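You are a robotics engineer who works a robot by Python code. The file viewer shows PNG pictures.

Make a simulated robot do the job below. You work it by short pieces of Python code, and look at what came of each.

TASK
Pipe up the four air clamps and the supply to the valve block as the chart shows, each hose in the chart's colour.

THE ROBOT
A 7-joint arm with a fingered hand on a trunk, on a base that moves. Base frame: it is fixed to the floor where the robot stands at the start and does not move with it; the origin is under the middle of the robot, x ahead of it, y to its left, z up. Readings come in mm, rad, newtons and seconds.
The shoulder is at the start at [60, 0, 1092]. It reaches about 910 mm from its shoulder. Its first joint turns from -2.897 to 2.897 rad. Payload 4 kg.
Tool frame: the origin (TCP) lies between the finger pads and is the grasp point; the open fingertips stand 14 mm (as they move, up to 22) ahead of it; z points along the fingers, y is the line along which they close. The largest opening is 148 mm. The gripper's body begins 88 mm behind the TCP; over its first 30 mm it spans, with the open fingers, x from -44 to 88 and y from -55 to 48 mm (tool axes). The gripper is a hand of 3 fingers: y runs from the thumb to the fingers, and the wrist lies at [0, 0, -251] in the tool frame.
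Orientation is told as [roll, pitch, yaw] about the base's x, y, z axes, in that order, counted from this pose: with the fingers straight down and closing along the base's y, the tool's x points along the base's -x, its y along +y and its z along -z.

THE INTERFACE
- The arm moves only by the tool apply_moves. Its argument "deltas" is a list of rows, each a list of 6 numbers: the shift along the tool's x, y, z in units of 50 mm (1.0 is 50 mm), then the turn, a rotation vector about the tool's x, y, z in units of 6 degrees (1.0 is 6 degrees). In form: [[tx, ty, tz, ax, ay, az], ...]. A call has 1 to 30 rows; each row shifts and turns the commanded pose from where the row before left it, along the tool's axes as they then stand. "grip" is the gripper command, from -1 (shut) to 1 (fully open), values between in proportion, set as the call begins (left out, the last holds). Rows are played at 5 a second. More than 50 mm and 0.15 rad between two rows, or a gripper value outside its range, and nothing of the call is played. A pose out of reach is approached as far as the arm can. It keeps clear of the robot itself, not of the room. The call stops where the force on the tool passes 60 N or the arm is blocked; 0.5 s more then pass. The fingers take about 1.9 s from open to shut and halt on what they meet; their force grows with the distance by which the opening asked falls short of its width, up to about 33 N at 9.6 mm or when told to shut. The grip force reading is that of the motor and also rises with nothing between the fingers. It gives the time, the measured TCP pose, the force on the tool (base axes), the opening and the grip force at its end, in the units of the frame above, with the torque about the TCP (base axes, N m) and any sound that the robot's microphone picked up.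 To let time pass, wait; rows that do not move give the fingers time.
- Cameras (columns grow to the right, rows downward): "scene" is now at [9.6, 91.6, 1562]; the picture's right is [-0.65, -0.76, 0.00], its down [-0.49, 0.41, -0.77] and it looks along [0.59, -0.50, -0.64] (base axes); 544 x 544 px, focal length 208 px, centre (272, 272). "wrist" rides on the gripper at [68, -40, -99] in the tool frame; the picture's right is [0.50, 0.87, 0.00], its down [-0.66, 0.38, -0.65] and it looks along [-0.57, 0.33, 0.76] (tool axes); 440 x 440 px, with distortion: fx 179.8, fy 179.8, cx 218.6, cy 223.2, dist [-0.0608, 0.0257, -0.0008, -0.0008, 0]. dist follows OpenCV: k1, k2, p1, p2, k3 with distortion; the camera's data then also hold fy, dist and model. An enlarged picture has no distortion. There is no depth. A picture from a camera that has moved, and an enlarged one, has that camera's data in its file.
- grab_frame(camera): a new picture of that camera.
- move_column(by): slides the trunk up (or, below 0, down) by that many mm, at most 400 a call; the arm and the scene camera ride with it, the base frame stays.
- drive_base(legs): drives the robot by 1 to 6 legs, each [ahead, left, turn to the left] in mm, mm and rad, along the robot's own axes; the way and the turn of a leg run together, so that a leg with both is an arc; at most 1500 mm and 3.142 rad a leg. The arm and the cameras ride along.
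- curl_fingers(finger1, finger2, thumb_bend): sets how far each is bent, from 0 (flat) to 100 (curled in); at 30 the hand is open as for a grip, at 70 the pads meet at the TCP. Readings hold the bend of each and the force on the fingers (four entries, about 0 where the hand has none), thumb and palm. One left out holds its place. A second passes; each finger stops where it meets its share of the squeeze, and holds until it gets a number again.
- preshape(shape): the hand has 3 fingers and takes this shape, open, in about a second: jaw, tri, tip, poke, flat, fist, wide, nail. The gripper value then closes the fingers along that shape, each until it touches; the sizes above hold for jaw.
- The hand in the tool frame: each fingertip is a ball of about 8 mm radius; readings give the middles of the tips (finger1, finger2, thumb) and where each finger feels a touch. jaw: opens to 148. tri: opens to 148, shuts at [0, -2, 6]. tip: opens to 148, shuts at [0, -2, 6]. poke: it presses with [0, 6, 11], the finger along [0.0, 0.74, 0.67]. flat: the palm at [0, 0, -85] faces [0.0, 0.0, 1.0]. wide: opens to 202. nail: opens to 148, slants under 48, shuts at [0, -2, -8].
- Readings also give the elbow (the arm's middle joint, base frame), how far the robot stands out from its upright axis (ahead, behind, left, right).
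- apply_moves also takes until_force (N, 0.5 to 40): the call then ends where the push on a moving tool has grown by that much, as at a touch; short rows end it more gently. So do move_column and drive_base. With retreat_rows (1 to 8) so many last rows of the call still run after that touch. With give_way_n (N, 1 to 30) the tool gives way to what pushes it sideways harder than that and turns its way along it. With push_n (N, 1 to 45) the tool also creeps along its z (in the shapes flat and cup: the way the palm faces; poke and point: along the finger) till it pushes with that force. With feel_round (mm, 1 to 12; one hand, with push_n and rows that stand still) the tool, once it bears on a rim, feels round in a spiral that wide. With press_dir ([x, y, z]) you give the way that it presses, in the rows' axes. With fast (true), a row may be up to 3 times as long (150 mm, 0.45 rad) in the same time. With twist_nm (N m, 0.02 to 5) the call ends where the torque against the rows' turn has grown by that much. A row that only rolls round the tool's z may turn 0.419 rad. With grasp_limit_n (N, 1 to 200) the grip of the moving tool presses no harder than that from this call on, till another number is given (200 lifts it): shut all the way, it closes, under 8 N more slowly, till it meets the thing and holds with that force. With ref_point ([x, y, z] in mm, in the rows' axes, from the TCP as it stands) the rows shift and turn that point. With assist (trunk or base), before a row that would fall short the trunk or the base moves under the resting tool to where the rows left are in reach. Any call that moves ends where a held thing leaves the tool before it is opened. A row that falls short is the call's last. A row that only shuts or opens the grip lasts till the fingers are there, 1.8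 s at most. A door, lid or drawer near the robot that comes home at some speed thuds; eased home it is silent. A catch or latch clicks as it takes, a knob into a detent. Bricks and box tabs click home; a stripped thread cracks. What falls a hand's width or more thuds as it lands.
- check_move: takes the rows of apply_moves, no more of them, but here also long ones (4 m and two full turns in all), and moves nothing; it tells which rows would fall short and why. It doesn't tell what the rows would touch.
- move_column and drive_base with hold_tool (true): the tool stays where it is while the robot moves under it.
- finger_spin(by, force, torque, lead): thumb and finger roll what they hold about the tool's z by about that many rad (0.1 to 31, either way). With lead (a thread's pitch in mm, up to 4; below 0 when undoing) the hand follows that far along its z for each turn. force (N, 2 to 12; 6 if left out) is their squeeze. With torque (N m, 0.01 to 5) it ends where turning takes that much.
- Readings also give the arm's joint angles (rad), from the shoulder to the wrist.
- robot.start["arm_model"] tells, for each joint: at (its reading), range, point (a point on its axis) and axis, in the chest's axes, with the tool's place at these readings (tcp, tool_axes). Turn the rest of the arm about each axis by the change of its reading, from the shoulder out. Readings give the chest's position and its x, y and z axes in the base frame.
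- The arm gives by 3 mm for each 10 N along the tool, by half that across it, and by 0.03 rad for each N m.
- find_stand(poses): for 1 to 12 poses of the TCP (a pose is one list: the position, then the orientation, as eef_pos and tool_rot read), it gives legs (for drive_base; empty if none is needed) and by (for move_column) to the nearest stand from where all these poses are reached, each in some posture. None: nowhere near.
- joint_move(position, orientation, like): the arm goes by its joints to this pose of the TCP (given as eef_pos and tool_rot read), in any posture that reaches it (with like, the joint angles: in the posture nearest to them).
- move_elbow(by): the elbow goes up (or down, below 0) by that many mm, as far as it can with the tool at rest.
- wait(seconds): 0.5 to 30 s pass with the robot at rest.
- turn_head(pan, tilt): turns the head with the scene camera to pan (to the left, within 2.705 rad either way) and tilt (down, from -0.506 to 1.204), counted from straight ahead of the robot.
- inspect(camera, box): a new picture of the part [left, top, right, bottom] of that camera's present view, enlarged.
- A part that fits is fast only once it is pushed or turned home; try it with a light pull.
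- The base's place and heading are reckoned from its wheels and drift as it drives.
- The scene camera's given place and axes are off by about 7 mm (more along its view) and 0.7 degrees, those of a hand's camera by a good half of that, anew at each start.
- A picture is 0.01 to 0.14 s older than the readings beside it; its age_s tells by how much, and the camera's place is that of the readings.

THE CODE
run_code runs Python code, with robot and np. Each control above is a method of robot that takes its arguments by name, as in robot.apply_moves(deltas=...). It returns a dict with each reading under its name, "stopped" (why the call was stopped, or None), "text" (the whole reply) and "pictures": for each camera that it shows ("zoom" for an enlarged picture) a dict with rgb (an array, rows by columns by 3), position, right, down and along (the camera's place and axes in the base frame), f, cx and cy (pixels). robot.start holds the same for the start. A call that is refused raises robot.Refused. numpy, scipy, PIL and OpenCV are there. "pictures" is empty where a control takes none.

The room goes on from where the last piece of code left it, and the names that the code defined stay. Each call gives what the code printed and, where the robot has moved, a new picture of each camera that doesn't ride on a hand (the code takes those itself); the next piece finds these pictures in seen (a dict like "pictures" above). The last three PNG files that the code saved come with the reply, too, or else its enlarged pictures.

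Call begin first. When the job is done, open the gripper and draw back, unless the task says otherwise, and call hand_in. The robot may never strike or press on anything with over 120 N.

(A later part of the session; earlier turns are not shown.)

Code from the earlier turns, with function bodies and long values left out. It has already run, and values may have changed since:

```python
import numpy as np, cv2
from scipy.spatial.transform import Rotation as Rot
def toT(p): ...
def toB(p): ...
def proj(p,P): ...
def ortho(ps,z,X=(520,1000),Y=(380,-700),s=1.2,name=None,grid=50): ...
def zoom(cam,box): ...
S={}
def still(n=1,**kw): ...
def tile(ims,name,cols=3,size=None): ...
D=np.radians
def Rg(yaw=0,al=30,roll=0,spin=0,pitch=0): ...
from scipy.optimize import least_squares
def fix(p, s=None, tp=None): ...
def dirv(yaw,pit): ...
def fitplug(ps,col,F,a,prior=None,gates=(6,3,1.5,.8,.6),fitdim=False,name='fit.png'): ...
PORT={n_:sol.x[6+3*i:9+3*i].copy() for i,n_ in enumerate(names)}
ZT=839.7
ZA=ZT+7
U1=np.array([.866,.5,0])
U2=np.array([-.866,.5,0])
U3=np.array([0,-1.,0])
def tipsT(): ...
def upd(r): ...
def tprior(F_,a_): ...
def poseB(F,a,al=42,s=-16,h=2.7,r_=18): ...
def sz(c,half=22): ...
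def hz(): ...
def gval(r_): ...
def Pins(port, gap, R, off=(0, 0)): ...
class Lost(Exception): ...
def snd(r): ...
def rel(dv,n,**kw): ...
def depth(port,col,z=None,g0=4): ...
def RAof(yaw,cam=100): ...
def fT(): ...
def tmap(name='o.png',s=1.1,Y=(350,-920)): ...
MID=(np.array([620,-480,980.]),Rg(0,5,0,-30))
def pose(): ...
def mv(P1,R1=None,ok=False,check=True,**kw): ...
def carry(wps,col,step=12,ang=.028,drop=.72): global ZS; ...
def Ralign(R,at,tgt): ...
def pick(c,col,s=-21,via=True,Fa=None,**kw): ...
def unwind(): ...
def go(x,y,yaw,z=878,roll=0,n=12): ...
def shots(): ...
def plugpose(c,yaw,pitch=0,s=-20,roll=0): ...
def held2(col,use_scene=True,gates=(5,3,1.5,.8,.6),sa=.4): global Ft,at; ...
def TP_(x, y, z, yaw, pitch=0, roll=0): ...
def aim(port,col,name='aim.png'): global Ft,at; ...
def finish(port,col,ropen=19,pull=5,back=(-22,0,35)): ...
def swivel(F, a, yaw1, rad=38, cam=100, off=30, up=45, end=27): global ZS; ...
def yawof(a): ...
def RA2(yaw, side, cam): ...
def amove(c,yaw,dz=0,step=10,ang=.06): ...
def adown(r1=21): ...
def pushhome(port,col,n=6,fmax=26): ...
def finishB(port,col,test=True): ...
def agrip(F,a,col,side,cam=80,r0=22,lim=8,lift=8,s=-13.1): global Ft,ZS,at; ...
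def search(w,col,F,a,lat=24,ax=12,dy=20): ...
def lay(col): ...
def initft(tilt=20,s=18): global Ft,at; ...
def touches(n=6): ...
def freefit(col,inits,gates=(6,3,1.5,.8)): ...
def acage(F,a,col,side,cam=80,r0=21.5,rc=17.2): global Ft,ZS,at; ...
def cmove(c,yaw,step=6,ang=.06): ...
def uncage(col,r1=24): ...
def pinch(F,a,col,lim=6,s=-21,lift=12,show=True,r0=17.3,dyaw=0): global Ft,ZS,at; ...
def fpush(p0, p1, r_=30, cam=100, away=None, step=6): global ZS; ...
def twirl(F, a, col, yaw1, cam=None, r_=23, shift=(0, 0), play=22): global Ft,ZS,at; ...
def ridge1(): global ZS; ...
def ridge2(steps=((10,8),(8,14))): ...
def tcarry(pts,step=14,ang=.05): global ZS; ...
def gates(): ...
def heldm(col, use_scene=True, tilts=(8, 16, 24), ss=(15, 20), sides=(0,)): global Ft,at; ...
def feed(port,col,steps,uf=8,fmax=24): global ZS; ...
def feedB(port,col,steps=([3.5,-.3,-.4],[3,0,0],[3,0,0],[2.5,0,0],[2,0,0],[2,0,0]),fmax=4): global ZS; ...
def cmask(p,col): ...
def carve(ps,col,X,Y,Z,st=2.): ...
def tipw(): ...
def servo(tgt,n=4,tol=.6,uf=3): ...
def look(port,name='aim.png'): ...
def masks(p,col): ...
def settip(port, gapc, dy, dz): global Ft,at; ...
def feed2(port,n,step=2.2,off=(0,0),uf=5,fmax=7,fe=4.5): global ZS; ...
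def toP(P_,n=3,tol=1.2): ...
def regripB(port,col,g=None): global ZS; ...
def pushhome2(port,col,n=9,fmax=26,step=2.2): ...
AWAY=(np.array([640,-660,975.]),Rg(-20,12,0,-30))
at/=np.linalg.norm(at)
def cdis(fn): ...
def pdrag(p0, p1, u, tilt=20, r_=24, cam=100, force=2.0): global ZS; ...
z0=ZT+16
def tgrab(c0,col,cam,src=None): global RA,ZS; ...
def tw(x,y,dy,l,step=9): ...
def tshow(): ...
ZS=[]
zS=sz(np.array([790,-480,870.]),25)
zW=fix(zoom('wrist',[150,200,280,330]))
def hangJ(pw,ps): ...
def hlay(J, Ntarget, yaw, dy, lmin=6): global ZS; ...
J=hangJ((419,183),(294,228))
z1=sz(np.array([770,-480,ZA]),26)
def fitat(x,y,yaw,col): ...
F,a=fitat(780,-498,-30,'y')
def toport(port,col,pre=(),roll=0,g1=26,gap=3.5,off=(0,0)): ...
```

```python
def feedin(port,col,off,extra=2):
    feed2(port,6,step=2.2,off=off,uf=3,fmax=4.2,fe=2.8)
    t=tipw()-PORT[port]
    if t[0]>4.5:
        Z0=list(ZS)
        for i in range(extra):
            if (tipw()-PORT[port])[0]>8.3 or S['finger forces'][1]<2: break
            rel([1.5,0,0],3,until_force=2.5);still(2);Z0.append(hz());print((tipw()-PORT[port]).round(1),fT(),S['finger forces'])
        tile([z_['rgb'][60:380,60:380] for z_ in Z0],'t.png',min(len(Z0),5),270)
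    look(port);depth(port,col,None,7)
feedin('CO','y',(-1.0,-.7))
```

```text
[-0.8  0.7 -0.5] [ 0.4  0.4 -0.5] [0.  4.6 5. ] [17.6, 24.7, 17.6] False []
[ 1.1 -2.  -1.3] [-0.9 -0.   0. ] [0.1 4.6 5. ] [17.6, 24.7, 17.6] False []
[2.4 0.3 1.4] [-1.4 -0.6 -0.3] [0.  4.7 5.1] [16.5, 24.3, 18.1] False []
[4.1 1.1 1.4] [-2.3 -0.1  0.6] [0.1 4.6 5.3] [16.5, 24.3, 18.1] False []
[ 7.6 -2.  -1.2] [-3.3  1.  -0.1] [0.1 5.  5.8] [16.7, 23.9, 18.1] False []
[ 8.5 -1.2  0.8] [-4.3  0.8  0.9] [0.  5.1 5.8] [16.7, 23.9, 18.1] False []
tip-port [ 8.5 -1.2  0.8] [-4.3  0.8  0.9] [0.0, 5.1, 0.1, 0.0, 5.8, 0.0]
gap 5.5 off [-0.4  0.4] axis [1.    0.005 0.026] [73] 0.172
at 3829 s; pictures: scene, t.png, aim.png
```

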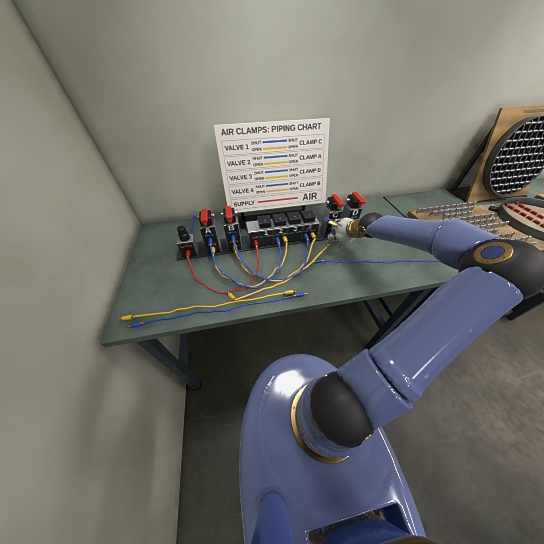

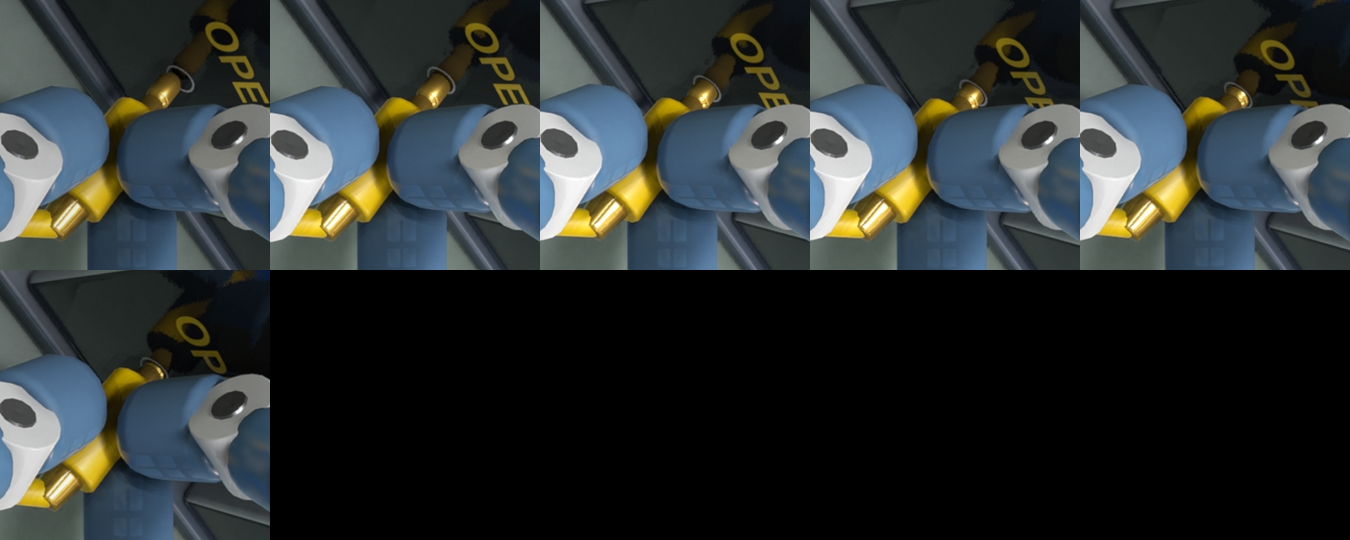

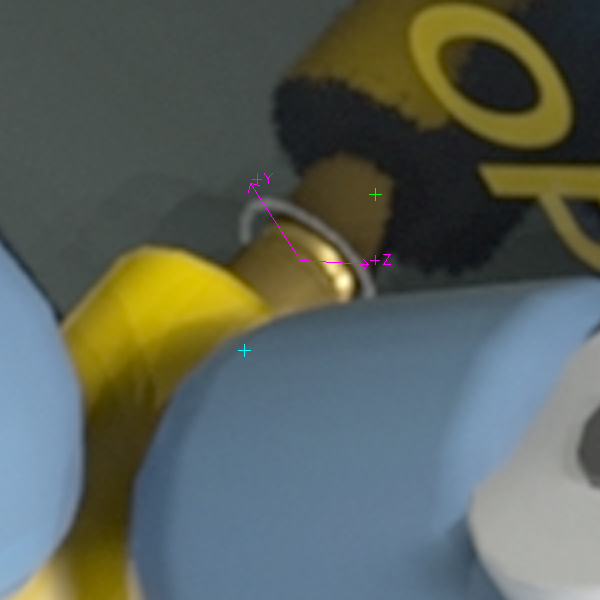

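```python
regripB('CO','y',6.3)
ok=pushhome2('CO','y');print(ok)
if ok: print('gap',finishB('CO','y'))
```

```text
to rim [ 0.3 -1.1  0.3] [0.1 1.1 0.2] [0.0, 0.0, 0.1, 0.0, 0.0, 0.1] None
[3.9, 4.4, 0.0, 0.0, 4.0, 0.0] [[-23.5, 0.3, 11.4], [-30.9, -11.9, -3.7], [-31.3, 8.8, -1.7]] [-1.8  0.6  1. ]
[ 0.4 -0.3  0.3] [-5.7  1.3  0.6] [4.0, 5.3, 0.1, 0.0, 5.4, 0.0] []
[ 1.1 -0.5  0.6] [-7.9  1.2  1. ] [5.7, 5.8, 0.0, 0.0, 6.1, 0.0] []
[ 2.  -0.3  0.9] [-12.    0.6   3.2] [6.6, 7.4, 0.0, 0.0, 7.7, 0.1] []
[3.2 0.5 0.9] [-14.8   0.5   1.9] [6.1, 8.7, 0.0, 0.1, 8.7, 0.0] []
[5.  0.  0.8] [-17.    2.2   3.1] [6.8, 9.9, 0.1, 0.0, 9.4, 0.0] []
[ 6.  -1.1  2.3] [-20.6   0.7   5.8] [9.9, 13.2, 0.0, 0.0, 8.7, 0.0] []
[ 8.  -0.4  1.9] [-20.3  -0.8   5.2] [8.9, 14.8, 0.0, 0.0, 8.1, 0.0] []
[8.3 0.5 3. ] [-24.7   2.3   7.2] [16.1, 24.3, 0.0, 0.0, 17.5, 0.1] []
[9.4 0.2 1.4] [-26.8   1.    8.5] [13.9, 21.3, 0.0, 0.1, 14.3, 0.0] []
False
at 3848 s; pictures: scene, t.png
```

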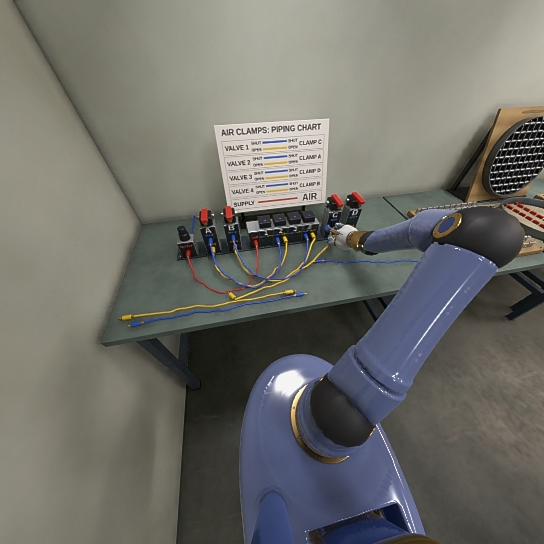

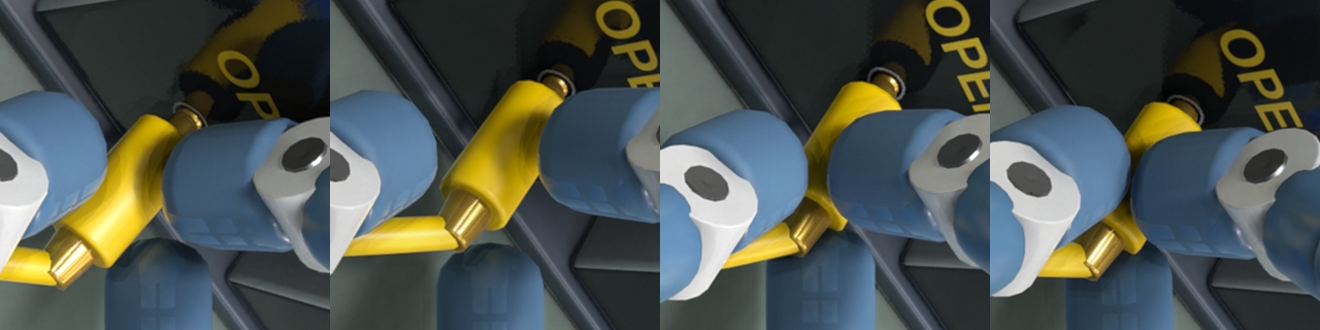

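```python
rel([-7,0,0],4);still(1,grip=gval(18.8),grasp_limit_n=200);still(1);print(fT())
F_,a_,im=depth('CO','y',None,4)
def rim2(port,g,al=58,h=-.5,s=-31,off=(0,0)):
    global ZS
    Fp=PORT[port]+[-g,off[0],off[1]];P_,R_=poseB(Fp,np.array([1.,0,0]),al,s=s,h=h,r_=13)
    r=mv(P_,R_,step=2.5,ang=.03,until_force=4);e=toP(P_,tol=.9);print('to rim',e.round(1),fT(),S['finger forces'],r['stopped'] is not None)
    if np.linalg.norm(e)>3: raise Lost('regrip blocked')
    ZS=[hz()];upd(robot.curl_fingers(finger2=74,thumb_bend=74));still(1);print(S['finger forces'],S['bend'],(tipsT()-Fp).round(1).tolist(),fT());ZS.append(hz())
rim2('CO',4.8)
tile([z_['rgb'][60:380,60:380] for z_ in ZS],'t.png',2,400)
```

```text
[-0.8  0.5 -0.5]
gap 4.8 off [0.6 0.1] axis [0.999 0.033 0.006] [159] 0.108
Traceback (most recent call last):
  File "code377", line 9, in <module>
    rim2('CO',4.8)
    ~~~~^^^^^^^^^^
  File "code377", line 6, in rim2
    r=mv(P_,R_,step=2.5,ang=.03,until_force=4);e=toP(P_,tol=.9);print('to rim',e.round(1),fT(),S['finger forces'],r['stopped'] is not None)
  File "code121", line 11, in mv
    if not r['stopped'] and np.linalg.norm(pose()[0]-P1)>(15 if ok else 7)+.03*dist: raise Lost('short by %s q=%s'%((pose()[0]-P1).round(1),S['joint angles']))
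                                                                                     ^^^^^^^^^^^^^^^^^^^^^^^^^^^^^^^^^^^^^^^^^^^^^^^^^^^^^^^^^^^^^^^^^^^^^^^^^^
Lost: short by [ 7.5 -0.5 -2.9] q=[1.07, 0.684, 0.593, 1.892, -1.025, -0.302, 1.41]
at 3853 s; pictures: scene, 6521_zoom.png
```

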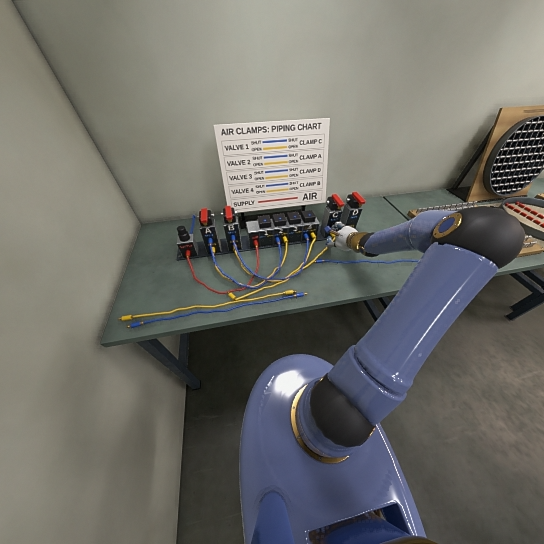

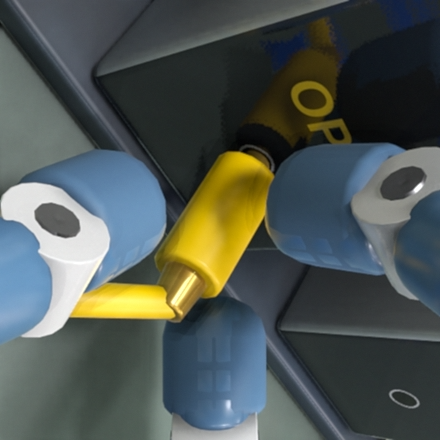

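```python
still(1);print(fT(),S['finger forces'],(tipsT()-PORT['CO']).round(1).tolist())
P_,R_=poseB(PORT['CO']-[4.8,0,0],np.array([1.,0,0]),58,s=-31,h=-.5,r_=13);print((pose()[0]-P_).round(1),np.degrees(Rot.from_matrix(R_.T@pose()[1]).magnitude()))
e=toP(P_,n=4,tol=.9);print(e.round(1))
rim2('CO',4.8)
tile([z_['rgb'][60:380,60:380] for z_ in ZS],'t.png',2,400)
```

```text
[-0.1 -0.1  0.1] [0.1, 0.0, 0.0, 0.1, 0.0, 0.0] [[-14.3, -0.3, 18.9], [-29.3, -16.5, -5.7], [-29.7, 14.2, -5.6]]
[ 7.5 -0.4 -2.9] 0.3373590926764336
[1.  0.1 0.2]
to rim [0.5 0.3 0.5] [-0.1  0.6  0.8] [0.0, 0.0, 0.0, 0.0, 0.0, 0.0] False
[0.0, 10.5, 0.0, 0.1, 13.9, 0.0] [64.0, 67.0, 70.0] [[-19.6, 2.8, 20.9], [-31.3, -10.5, 1.3], [-32.5, 7.2, 2.7]] [-5.9  4.8  1. ]
at 3862 s; pictures: scene, t.png
```

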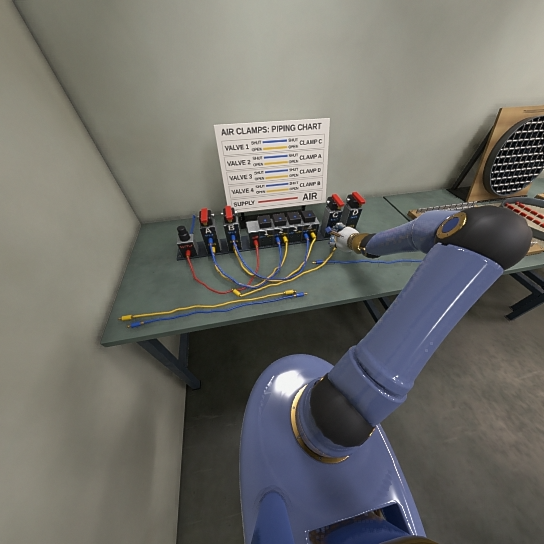

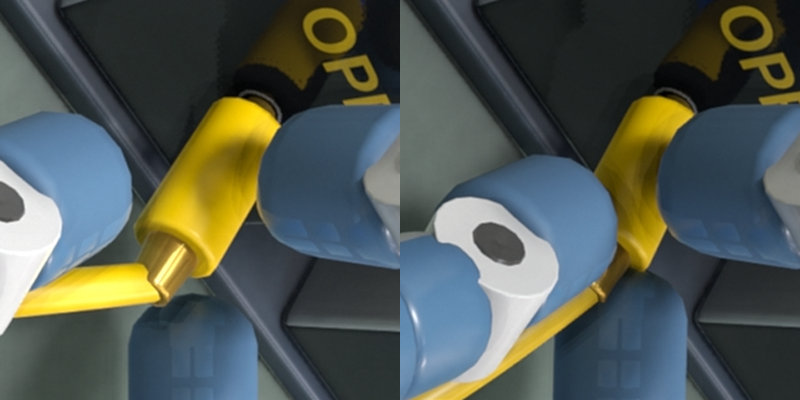

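```python
def pushhome3(port,n=9,fmax=24,step=2.0,dmax=8.5):
    P0=pose()[0].copy();ok=False
    for i in range(n):
        f=fT();e=np.clip(f*.3,-1.2,1.2);st=step if np.abs(f[1:]).max()<3.5 else .5
        r=rel([st,e[1],e[2]],2,until_force=10);s_=snd(r);r2=still(1);s_+=snd(r2);d=pose()[0]-P0;print(d.round(1),fT(),S['finger forces'],s_)
        if s_: ok=True;break
        if fT()[0]<-fmax or d[0]>dmax or S['finger forces'][1]<1: break
    ZS.append(hz());tile([z_['rgb'][60:380,60:380] for z_ in ZS],'t.png',4,330);return ok
ok=pushhome3('CO');print(ok)
if ok: print('gap',finishB('CO','y'))
```

```text
[0.  0.2 0.4] [-5.2  3.2 -0.6] [0.0, 10.8, 0.1, 0.0, 12.4, 0.0] []
[0.3 0.6 0.1] [-9.7  1.1 -0.1] [0.1, 12.0, 0.0, 0.0, 13.8, 0.0] []
[0.8 0.8 0.1] [-15.6   1.5   0.1] [0.0, 13.8, 0.0, 0.1, 15.3, 0.0] []
[1.  0.7 0.2] [-17.2   2.   -0.4] [0.0, 14.3, 0.1, 0.0, 16.7, 0.0] []
[ 1.8 -0.4  0.8] [-21.2   2.2   0. ] [0.1, 15.9, 0.0, 0.0, 18.5, 0.0] []
[6.5 1.6 0.9] [-17.1   0.7   0.9] [0.0, 16.0, 0.1, 0.0, 14.9, 0.0] ['heard: snap']
True
pull [(-0.2, 1.3), (-1.0, 4.0)] [1.0, 7.0, 0.0, 0.0, 5.5, 0.0]
gap -1.3 off [0.7 0.7] axis [ 1.    -0.015 -0.003] [123] 0.103
back None [ 0.5  0.9 -0.3]
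gap -1.2668258144074116
at 3880 s; pictures: scene, t.png, aim.png
```

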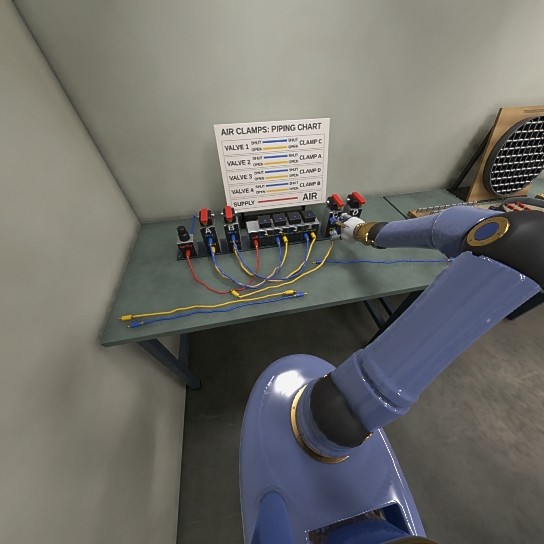

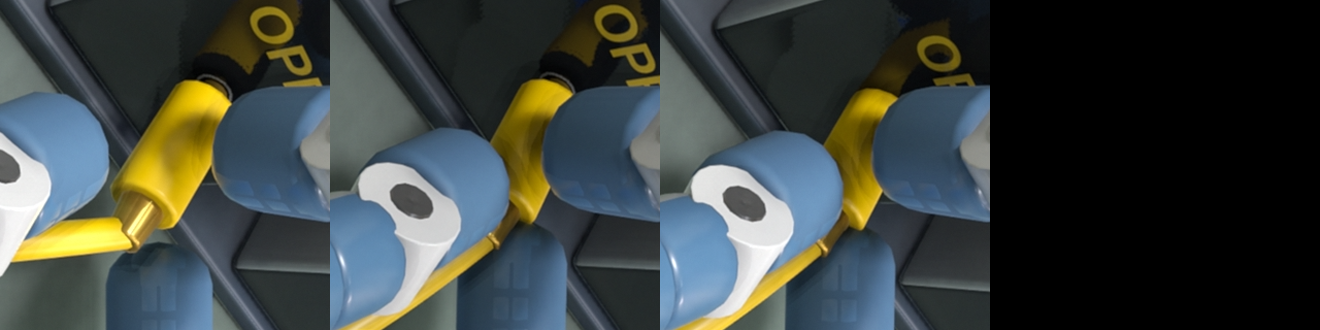

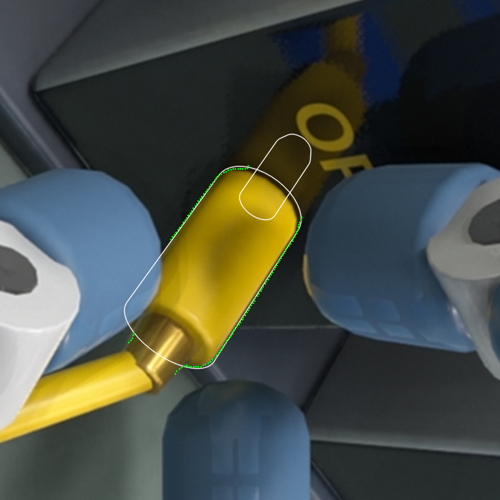

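```python
unwind();mv(*AWAY);zs=tmap(Y=(350,-950),s=1.0)
z2=sz(np.array([620,-150,ZA]),34);ortho([z2],ZT+3,(540,720),(20,-320),3.3,'t.png');print(S['joint angles'])
```

```text
jm [0.54 0.02 0.06 1.79 0.09 1.18 0.54] [0.785, 0.026, 0.314, 1.787, 0.075, 1.175, 0.552] None
[0.939, 0.576, 0.094, 1.222, 0.058, 1.164, 0.517]
at 3889 s; pictures: scene, o.png, t.png
```

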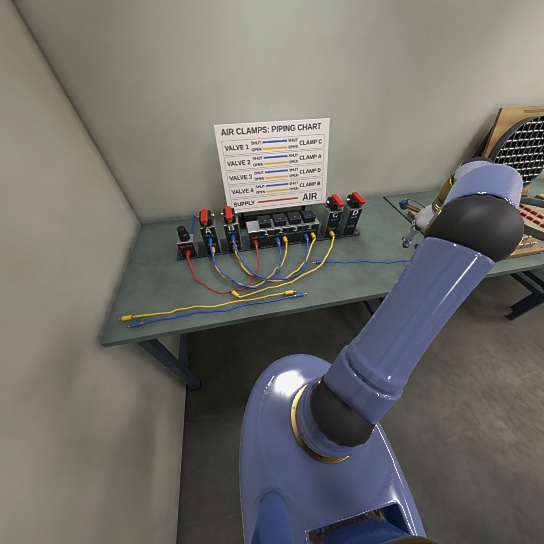

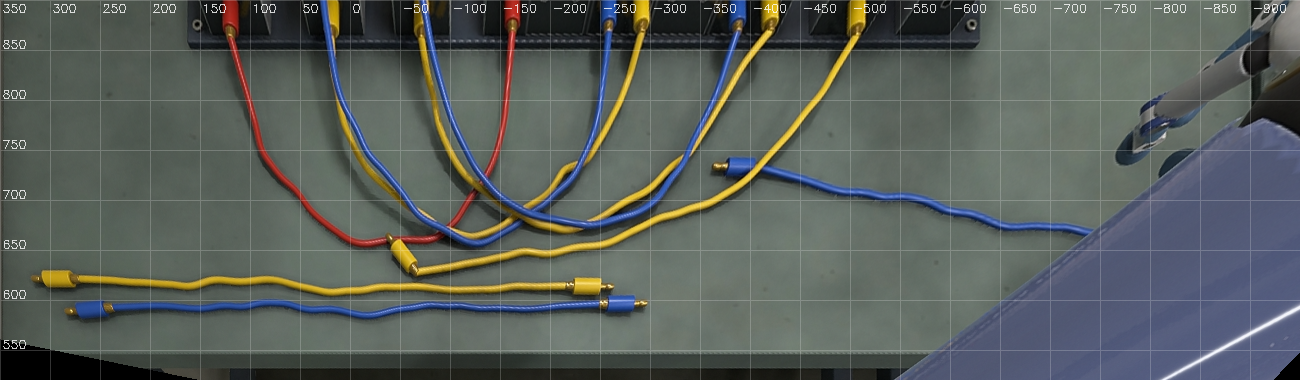

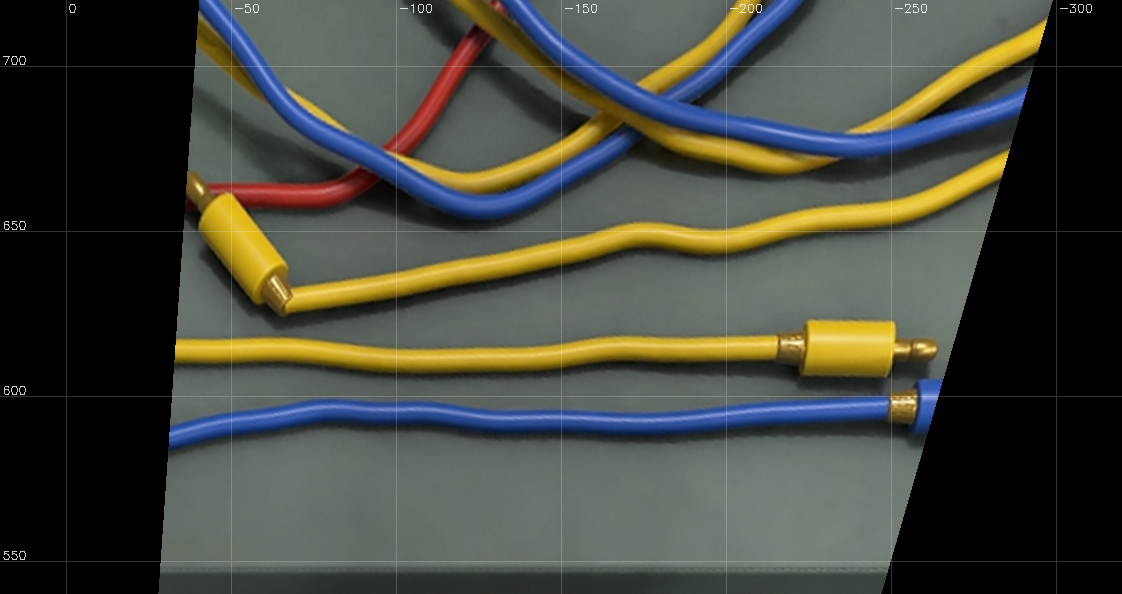

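```python
mv(*MID)
c=tgrab((614,-167),'y',60,src=z2);ZS=[]
tw(c[0],c[1]-4,0,25);tw(c[0],c[1]-25,0,80);tw(622,-300,3,82,12);tw(680,-430,14,82,12);tw(770,-540,27,80,10)
tshow()
zS=sz(np.array([790,-570,870.]),25);zW=fix(zoom('wrist',[150,200,280,330]));tile([zS['rgb'],zW['rgb']],'o.png',2,544)
```

```text
hose [ 613.8 -166.8] 92.8
STOP stopped in row 8: the force on the tool changed by as much as was asked; the commanded pose now lies on the row's line, as far along as the tool got
down [ 1.4 -0.5  1.6] None [-0.3  0.2 -0.3]
bend [70.0, 69.0, 70.0] ff [0.0, 0.1, 0.0, 0.1, 0.0, 0.0] gf 6.1 tips [[6.7, 4.0, 7.4], [-5.6, 5.0, 8.2], [-0.8, -3.3, 7.5]] touch None
[-1.  -2.3  5.5] [ 2.1 -2.5  4.7]
[ 613.8 -170.8    0.    25. ] [-0.3 -0.2  0. ] 6.1
[ 613.8 -191.8    0.    80. ] [-0.2  0.7  0.5] 5.8
[ 622 -300    3   82] [ 0.5  0.2 -0.3] 5.8
[ 680 -430   14   82] [ 0.1 -0.3 -0.3] 6.7
[ 770 -540   27   80] [-0.  -0.4 -0.2] 5.6
at 3914 s; pictures: scene, t.png, o.png
```

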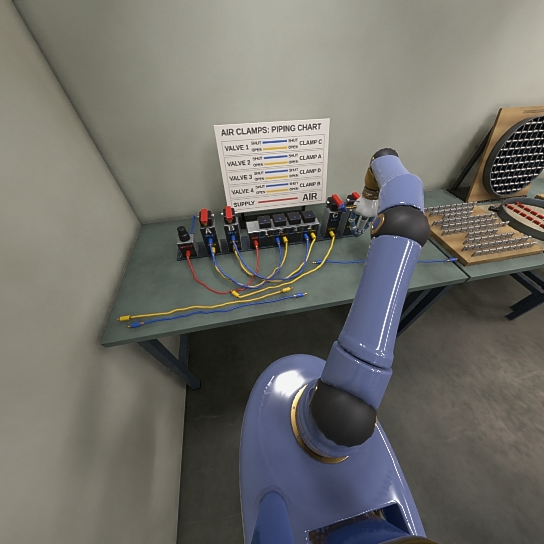

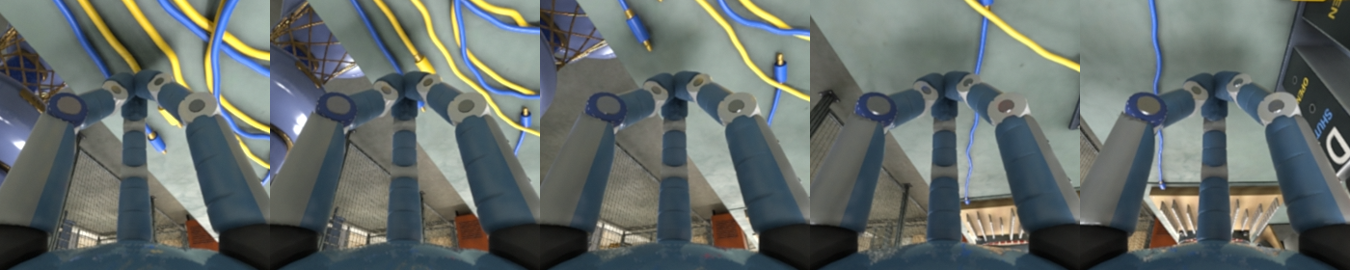

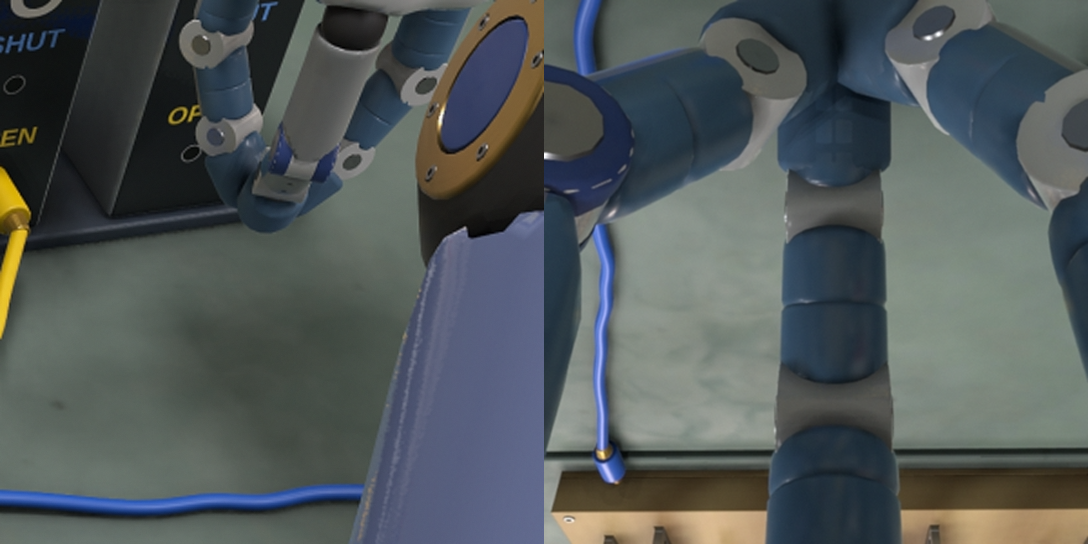

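```python
def grab(c,yaw,cam=100,r0=17,lim=6,up=0.0):
    global ZS
    RA=RAof(yaw,cam);n_=np.array([-np.sin(D(yaw)),np.cos(D(yaw)),0]);lat=np.array([RA@U@n_ for U in(U1,U2,U3)]);sg=np.sign(lat[np.abs(lat).argmax()])
    PA=np.array([c[0],c[1],ZT+15.3])-n_*sg*3
    still(1,grip=gval(r0),grasp_limit_n=200);mv(PA+[0,0,50],RA);mv(PA+[0,0,14],RA);still(1);e=PA-pose()[0];e[2]=0
    if np.linalg.norm(e)>1: rel(e*.6,1)
    r=rel([0,0,-19],8,until_force=2.5);still(1)
    for i in range(3):
        if fT()[2]>1.2: break
        rel([0,0,-1],1);still(1)
    print('down',(pose()[0]-PA).round(1),S.get('touch'),fT());ZS=[hz()]
    still(1,grip=-1,grasp_limit_n=lim);still(2);print(S['bend'],S['finger forces'],fT(),(pose()[0]-PA).round(1));ZS.append(hz());return RA
mv([700,-560,960]);z2=sz(np.array([620,-170,ZA]),26);ortho([z2],ZT+3,(560,700),(-60,-300),3.3,'o.png')
c=tgrab((614,-167),'y',60,src=z2)
tw(c[0],c[1]-4,0,25);ZS[-1]=hz();tile([z_['rgb'] for z_ in ZS],'t.png',3,400)
```

```text
hose [ 617.3 -166.8] 96.8
down [-1.9 -0.  -0.1] [[14.0, 7.2, 15.3], [-10.8, 11.4, 15.2], None] [0.7 0.7 1.5]
[67.0, 70.0, 70.0] [5.3, 0.1, 0.0, 0.0, 0.1, 0.0] [ 1.5 -0.2  5.6] [-1.1 -2.4  2.7]
[ 617.3 -170.8    0.    25. ] [-0.8 -0.5 -0.7] 5.5
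at 3929 s; pictures: scene, o.png, t.png
```

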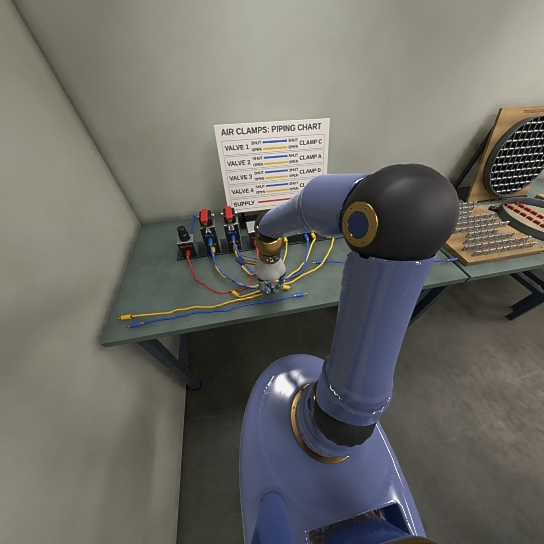

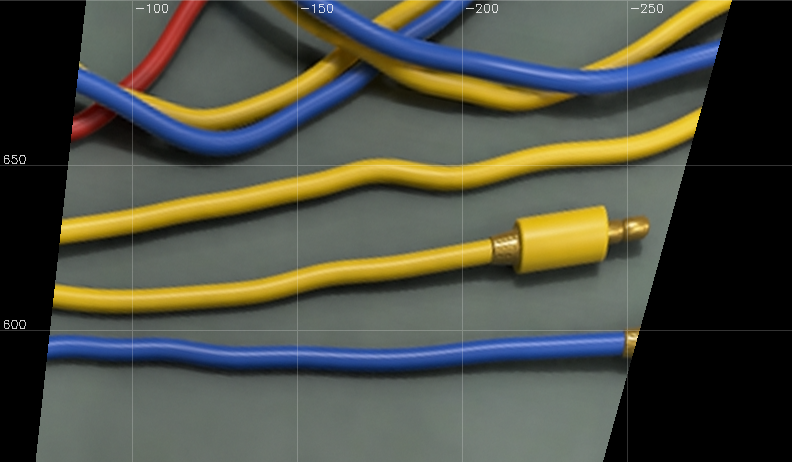

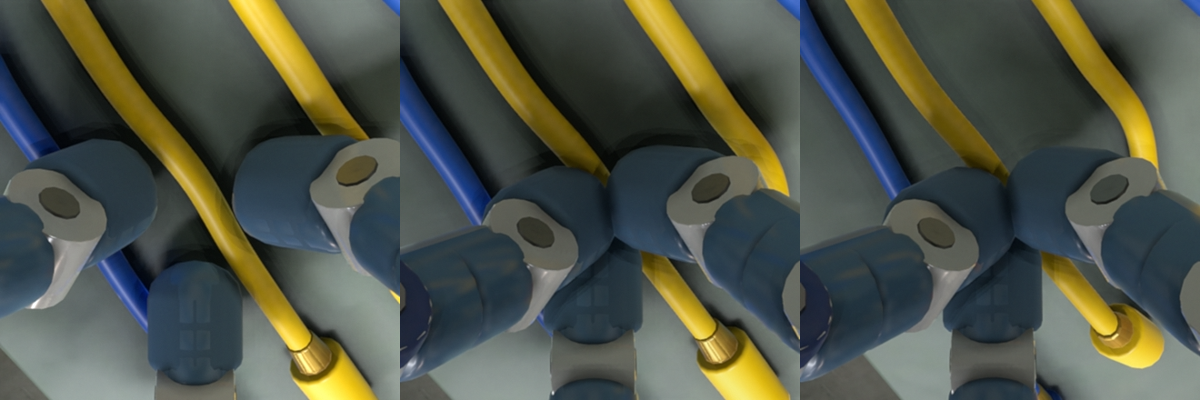

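```python
ZS=[]
tw(c[0],c[1]-25,0,80);tw(625,-300,0,82,11);tw(682,-430,11,82,11);tw(770,-540,23,80,10)
tshow()
zS=sz(np.array([790,-570,870.]),25);zW=fix(zoom('wrist',[150,200,280,330]));tile([zS['rgb'],zW['rgb']],'o.png',2,544)
```

```text
[ 617.3 -191.8    0.    80. ] [-0.7 -1.1  0. ] 5.3
[ 625 -300    0   82] [0.3 0.2 0.1] 5.8
[ 682 -430   11   82] [ 0.6 -0.4  0.3] 6.5
[ 770 -540   23   80] [-0.2  0.3 -0.5] 5.1
at 3942 s; pictures: scene, t.png, o.png
```

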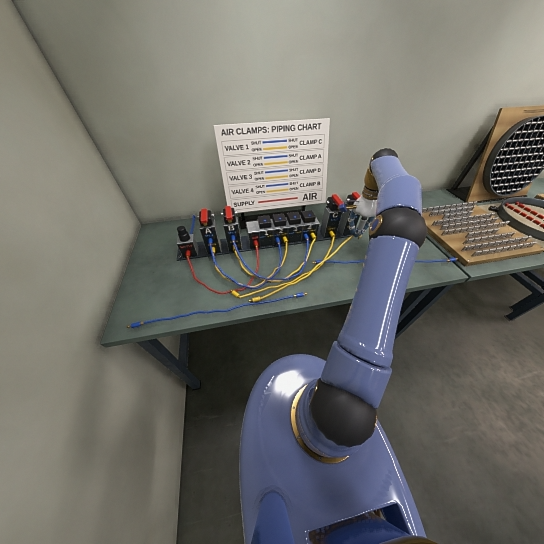

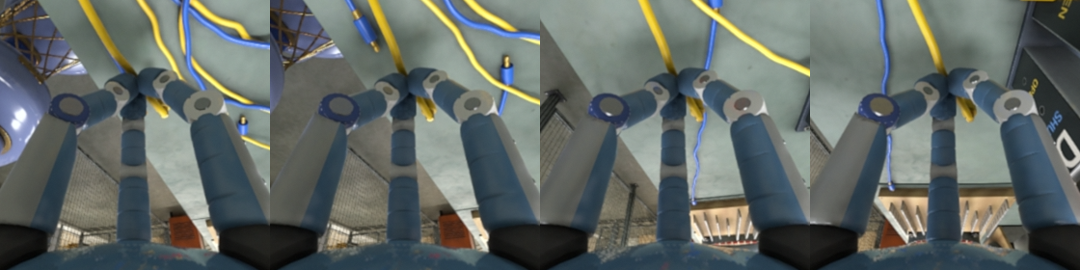

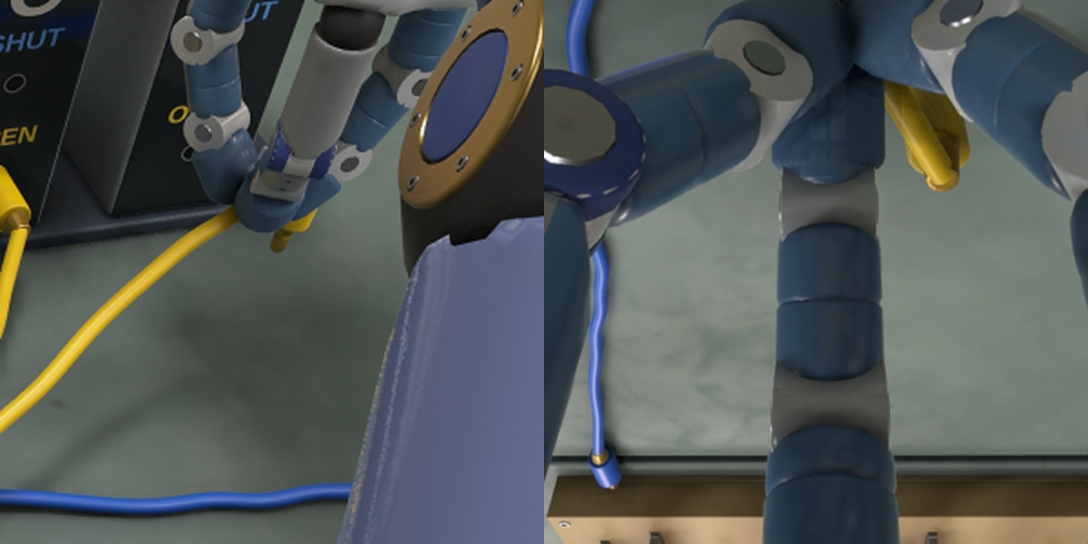

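```python
J=hangJ((398,178),(279,245))
hlay(J,(798,-590),-30,23)
AWAY2=(np.array([560,-760,985.]),Rg(-30,12,0,-30))
P,R=pose();mv([P[0]-30,P[1]-20,950]);mv(*AWAY2);zs=tmap(Y=(350,-950),s=1.0);z1=sz(np.array([770,-570,ZA]),26);ortho([z1],ZA,(680,850),(-470,-660),3.5,'t.png');
```

```text
joint [ 794.  -572.1  928.6] [-0.2 -0.9  0.8 -0.9] [ 21.8 -31.2  -8. ] nipple height 38.9
[ 776.2 -558.8   23.    50. ] [-1.1  0.5 -0.5] 6.4
[ 776.2 -558.8   23.    40.5] [-0.5 -0.5  0.7] 5.9
[ 759.  -548.8   23.    36.1] [-0.6 -1.   0.2] 6.2
[ 747.4 -542.2   23.    26.8] [-0.1 -0.2 -0.5] 6.2
[ 739.3 -537.5   23.    13.4] [-0.3 -1.1  0.1] 6.1
[ 735.7 -535.4   23.     6. ] [ 0.1  0.8 -0.4] 5.9
at 3957 s; pictures: scene, o.png, t.png
```

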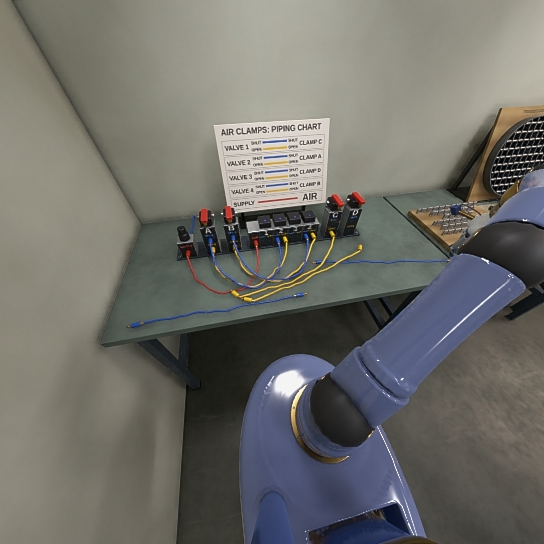

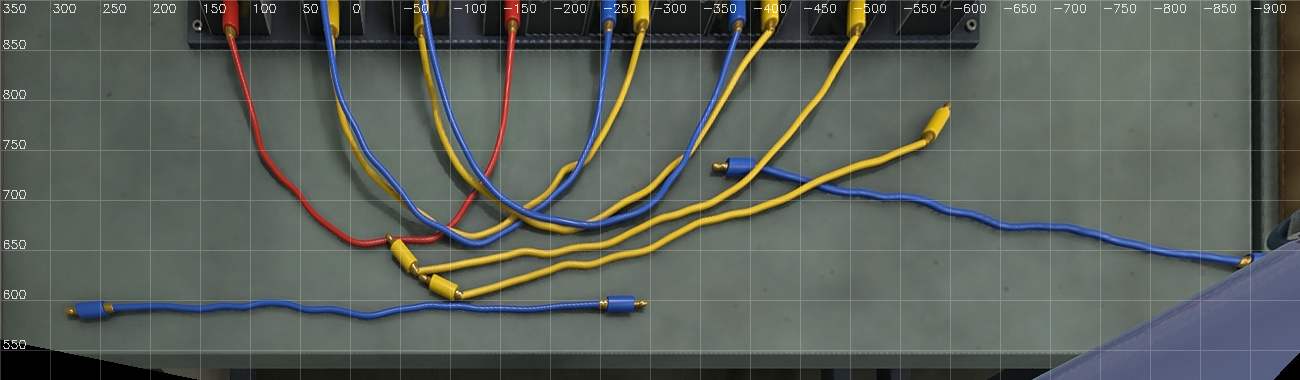

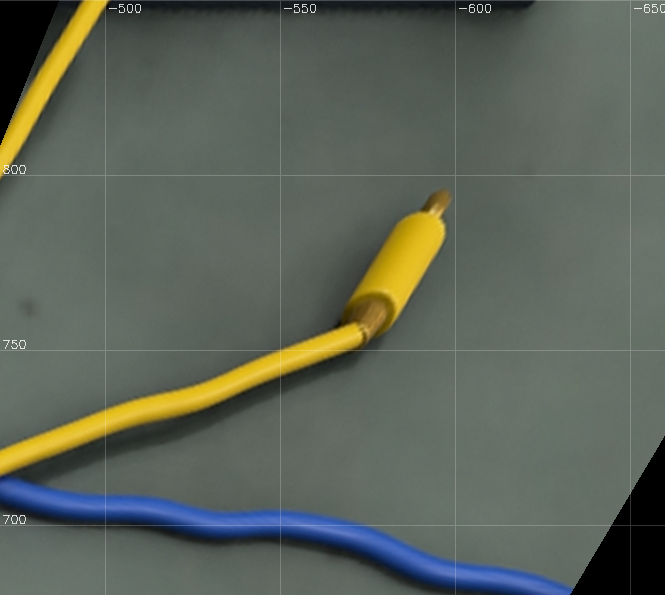

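```python
F,a=fitat(784,-591,-31,'y');AL=47
still(1,grip=gval(20.5),grasp_limit_n=200)
mv([710,-590,960],Rg(-22,25,0,-30))
pick(None,'y',via=False,Fa=(F,a),lift=12,lim=6,repress=True);print(toT(S['elbow']).round(0),PORT['DO'])
if S['finger forces'][1]>4: off=toport('DO','y',[plugpose((782,-584,870),-20),plugpose((798,-575,878),-7)])
```

```text
[ 782.5 -589.   846.7] -31.6 [118] 0.141
refit [-0.5 -0.3  0. ] [ 0.851 -0.526 -0.002] [167] 0.114
down [0.8 1.1 0.8] eased 0 [0.8 1.1 0.8] [0.0, 0.0, 0.0, 0.0, 0.8, 0.0]
closed [0.0, 1.5, 0.0, 0.0, 1.7, 0.0] [[-8.5, 0.8, 18.8], [-20.0, -12.3, 3.0], [-20.9, 14.3, 5.2]] [ 0.3 -0.1  0.3]
held [0.0, 4.8, 0.1, 0.0, 4.8, 0.0] [72.0, 67.0, 66.0] [None, [-9.6, 2.1, 5.4], [-3.3, -8.8, 5.2]]
[ 3.5  2.5 22.5] [0.587 0.342 0.734] [0.77, 0.541, 0.18, 1.908, 0.002, -0.115, 0.953]
[ 402. -365. 1263.] [ 858.197 -568.146  877.639]
[ 783. -583.  881.] 4.75 0.0 [72.0, 67.0, 66.0] [1.096, 0.632, 0.545, 1.805, -0.209, 0.0, 0.841]
[ 799. -574.  890.] 4.9 0.1 [72.0, 67.0, 66.0] [1.316, 0.785, 0.853, 1.696, -0.333, 0.175, 0.632]
[ 813. -568.  892.] 5.0 0.0 [72.0, 67.0, 66.0] [1.351, 0.888, 0.958, 1.604, -0.365, 0.293, 0.515]
contacts s [-21.3 -21.9] Ft [ 2.7  3.4 24.5] axis [ 0.998 -0.026  0.065] tilt to z 40.7 [82] 0.092
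tip-port [-10.4  -2.   -0.1] axis [ 0.999 -0.03  -0.035] ring (array([ 0. , -0.6,  0.1]), 0.93)
tip-port [-3.6  1.  -2.9] [ 0.7 -0.4  0.6] [0.1, 4.9, 0.1, 0.0, 5.0, 0.1]
off [-0.4  0.1] axis [ 0.999 -0.03  -0.035]
at 3982 s; pictures: scene, t.png, o.png, aim.png
```

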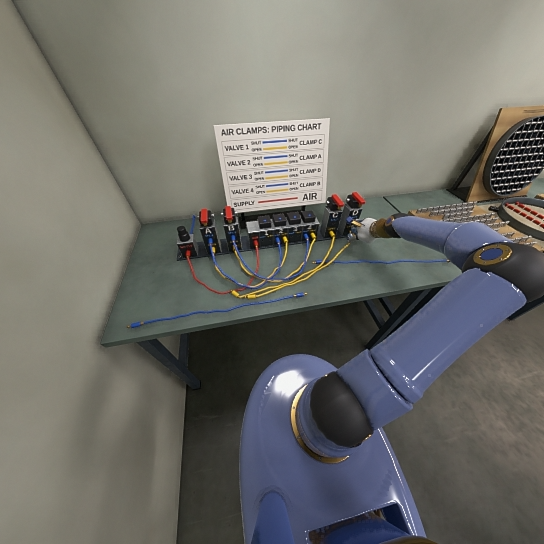

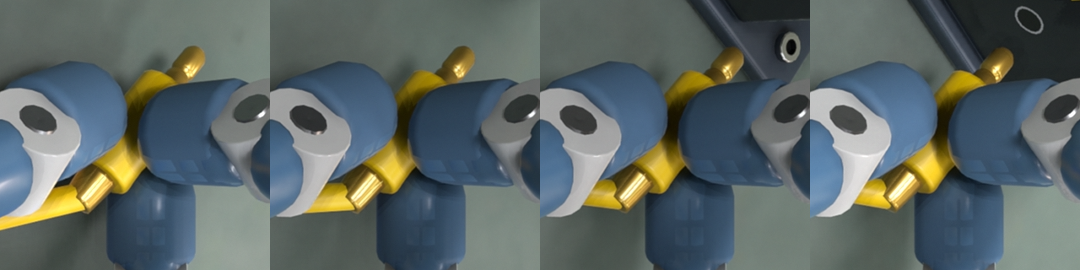

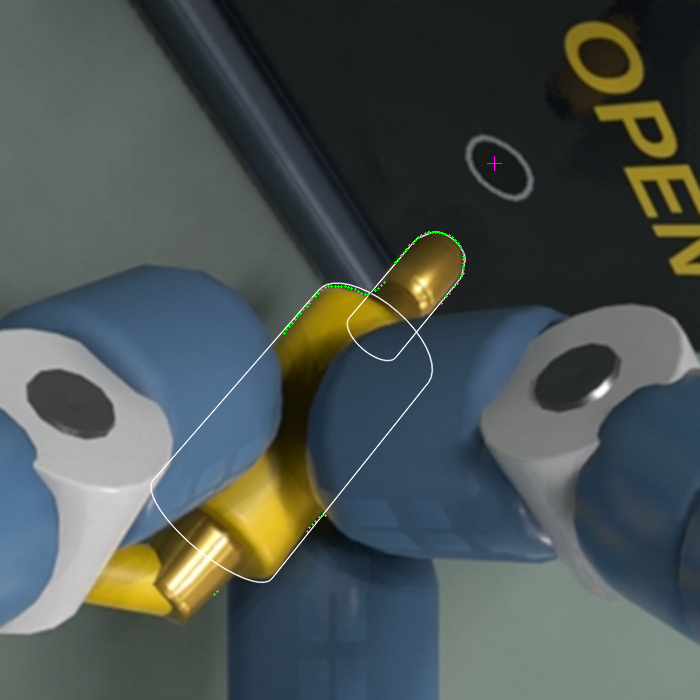

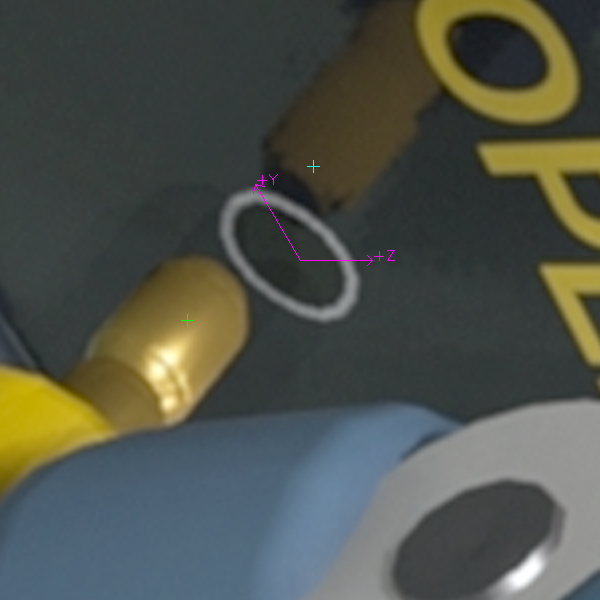

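```python
rel([1,-1.2,1.3],2,until_force=2.5);still(1);print((tipw()-PORT['DO']).round(1))
feedin('DO','y',(-.5,-.8))
```

```text
[-2.4  0.1  0.3]
[-0.2 -0.5 -1.9] [ 0.1 -0.5 -0.2] [0.1 4.9 5.1] [20.0, 24.9, 18.7] False []
[ 2.1 -1.6 -0.4] [-0.   0.1  0. ] [0.  4.4 4.7] [18.4, 24.3, 18.7] False []
[ 4.7 -0.8 -0.2] [-1.8  0.3 -0.5] [0.  4.6 4.5] [18.4, 24.3, 18.7] False []
[ 5.5  0.1 -2.3] [-2.9 -0.3  0.1] [0. 5. 5.] [18.3, 24.0, 19.8] False []
[ 7.7 -1.4 -0.4] [-3.4  0.5  0.6] [0.  4.4 4.7] [18.3, 24.0, 19.8] False []
[ 9.9 -0.6 -1. ] [-3.9  0.1 -0.5] [0.  4.5 4.7] [18.3, 24.0, 19.8] False []
tip-port [ 9.9 -0.6 -1. ] [-3.9  0.1 -0.5] [0.0, 4.5, 0.1, 0.1, 4.7, 0.0]
gap 2.4 off [-0.7  0.5] axis [ 0.999 -0.032  0.029] [49] 0.174
at 3990 s; pictures: scene, t.png, aim.png
```

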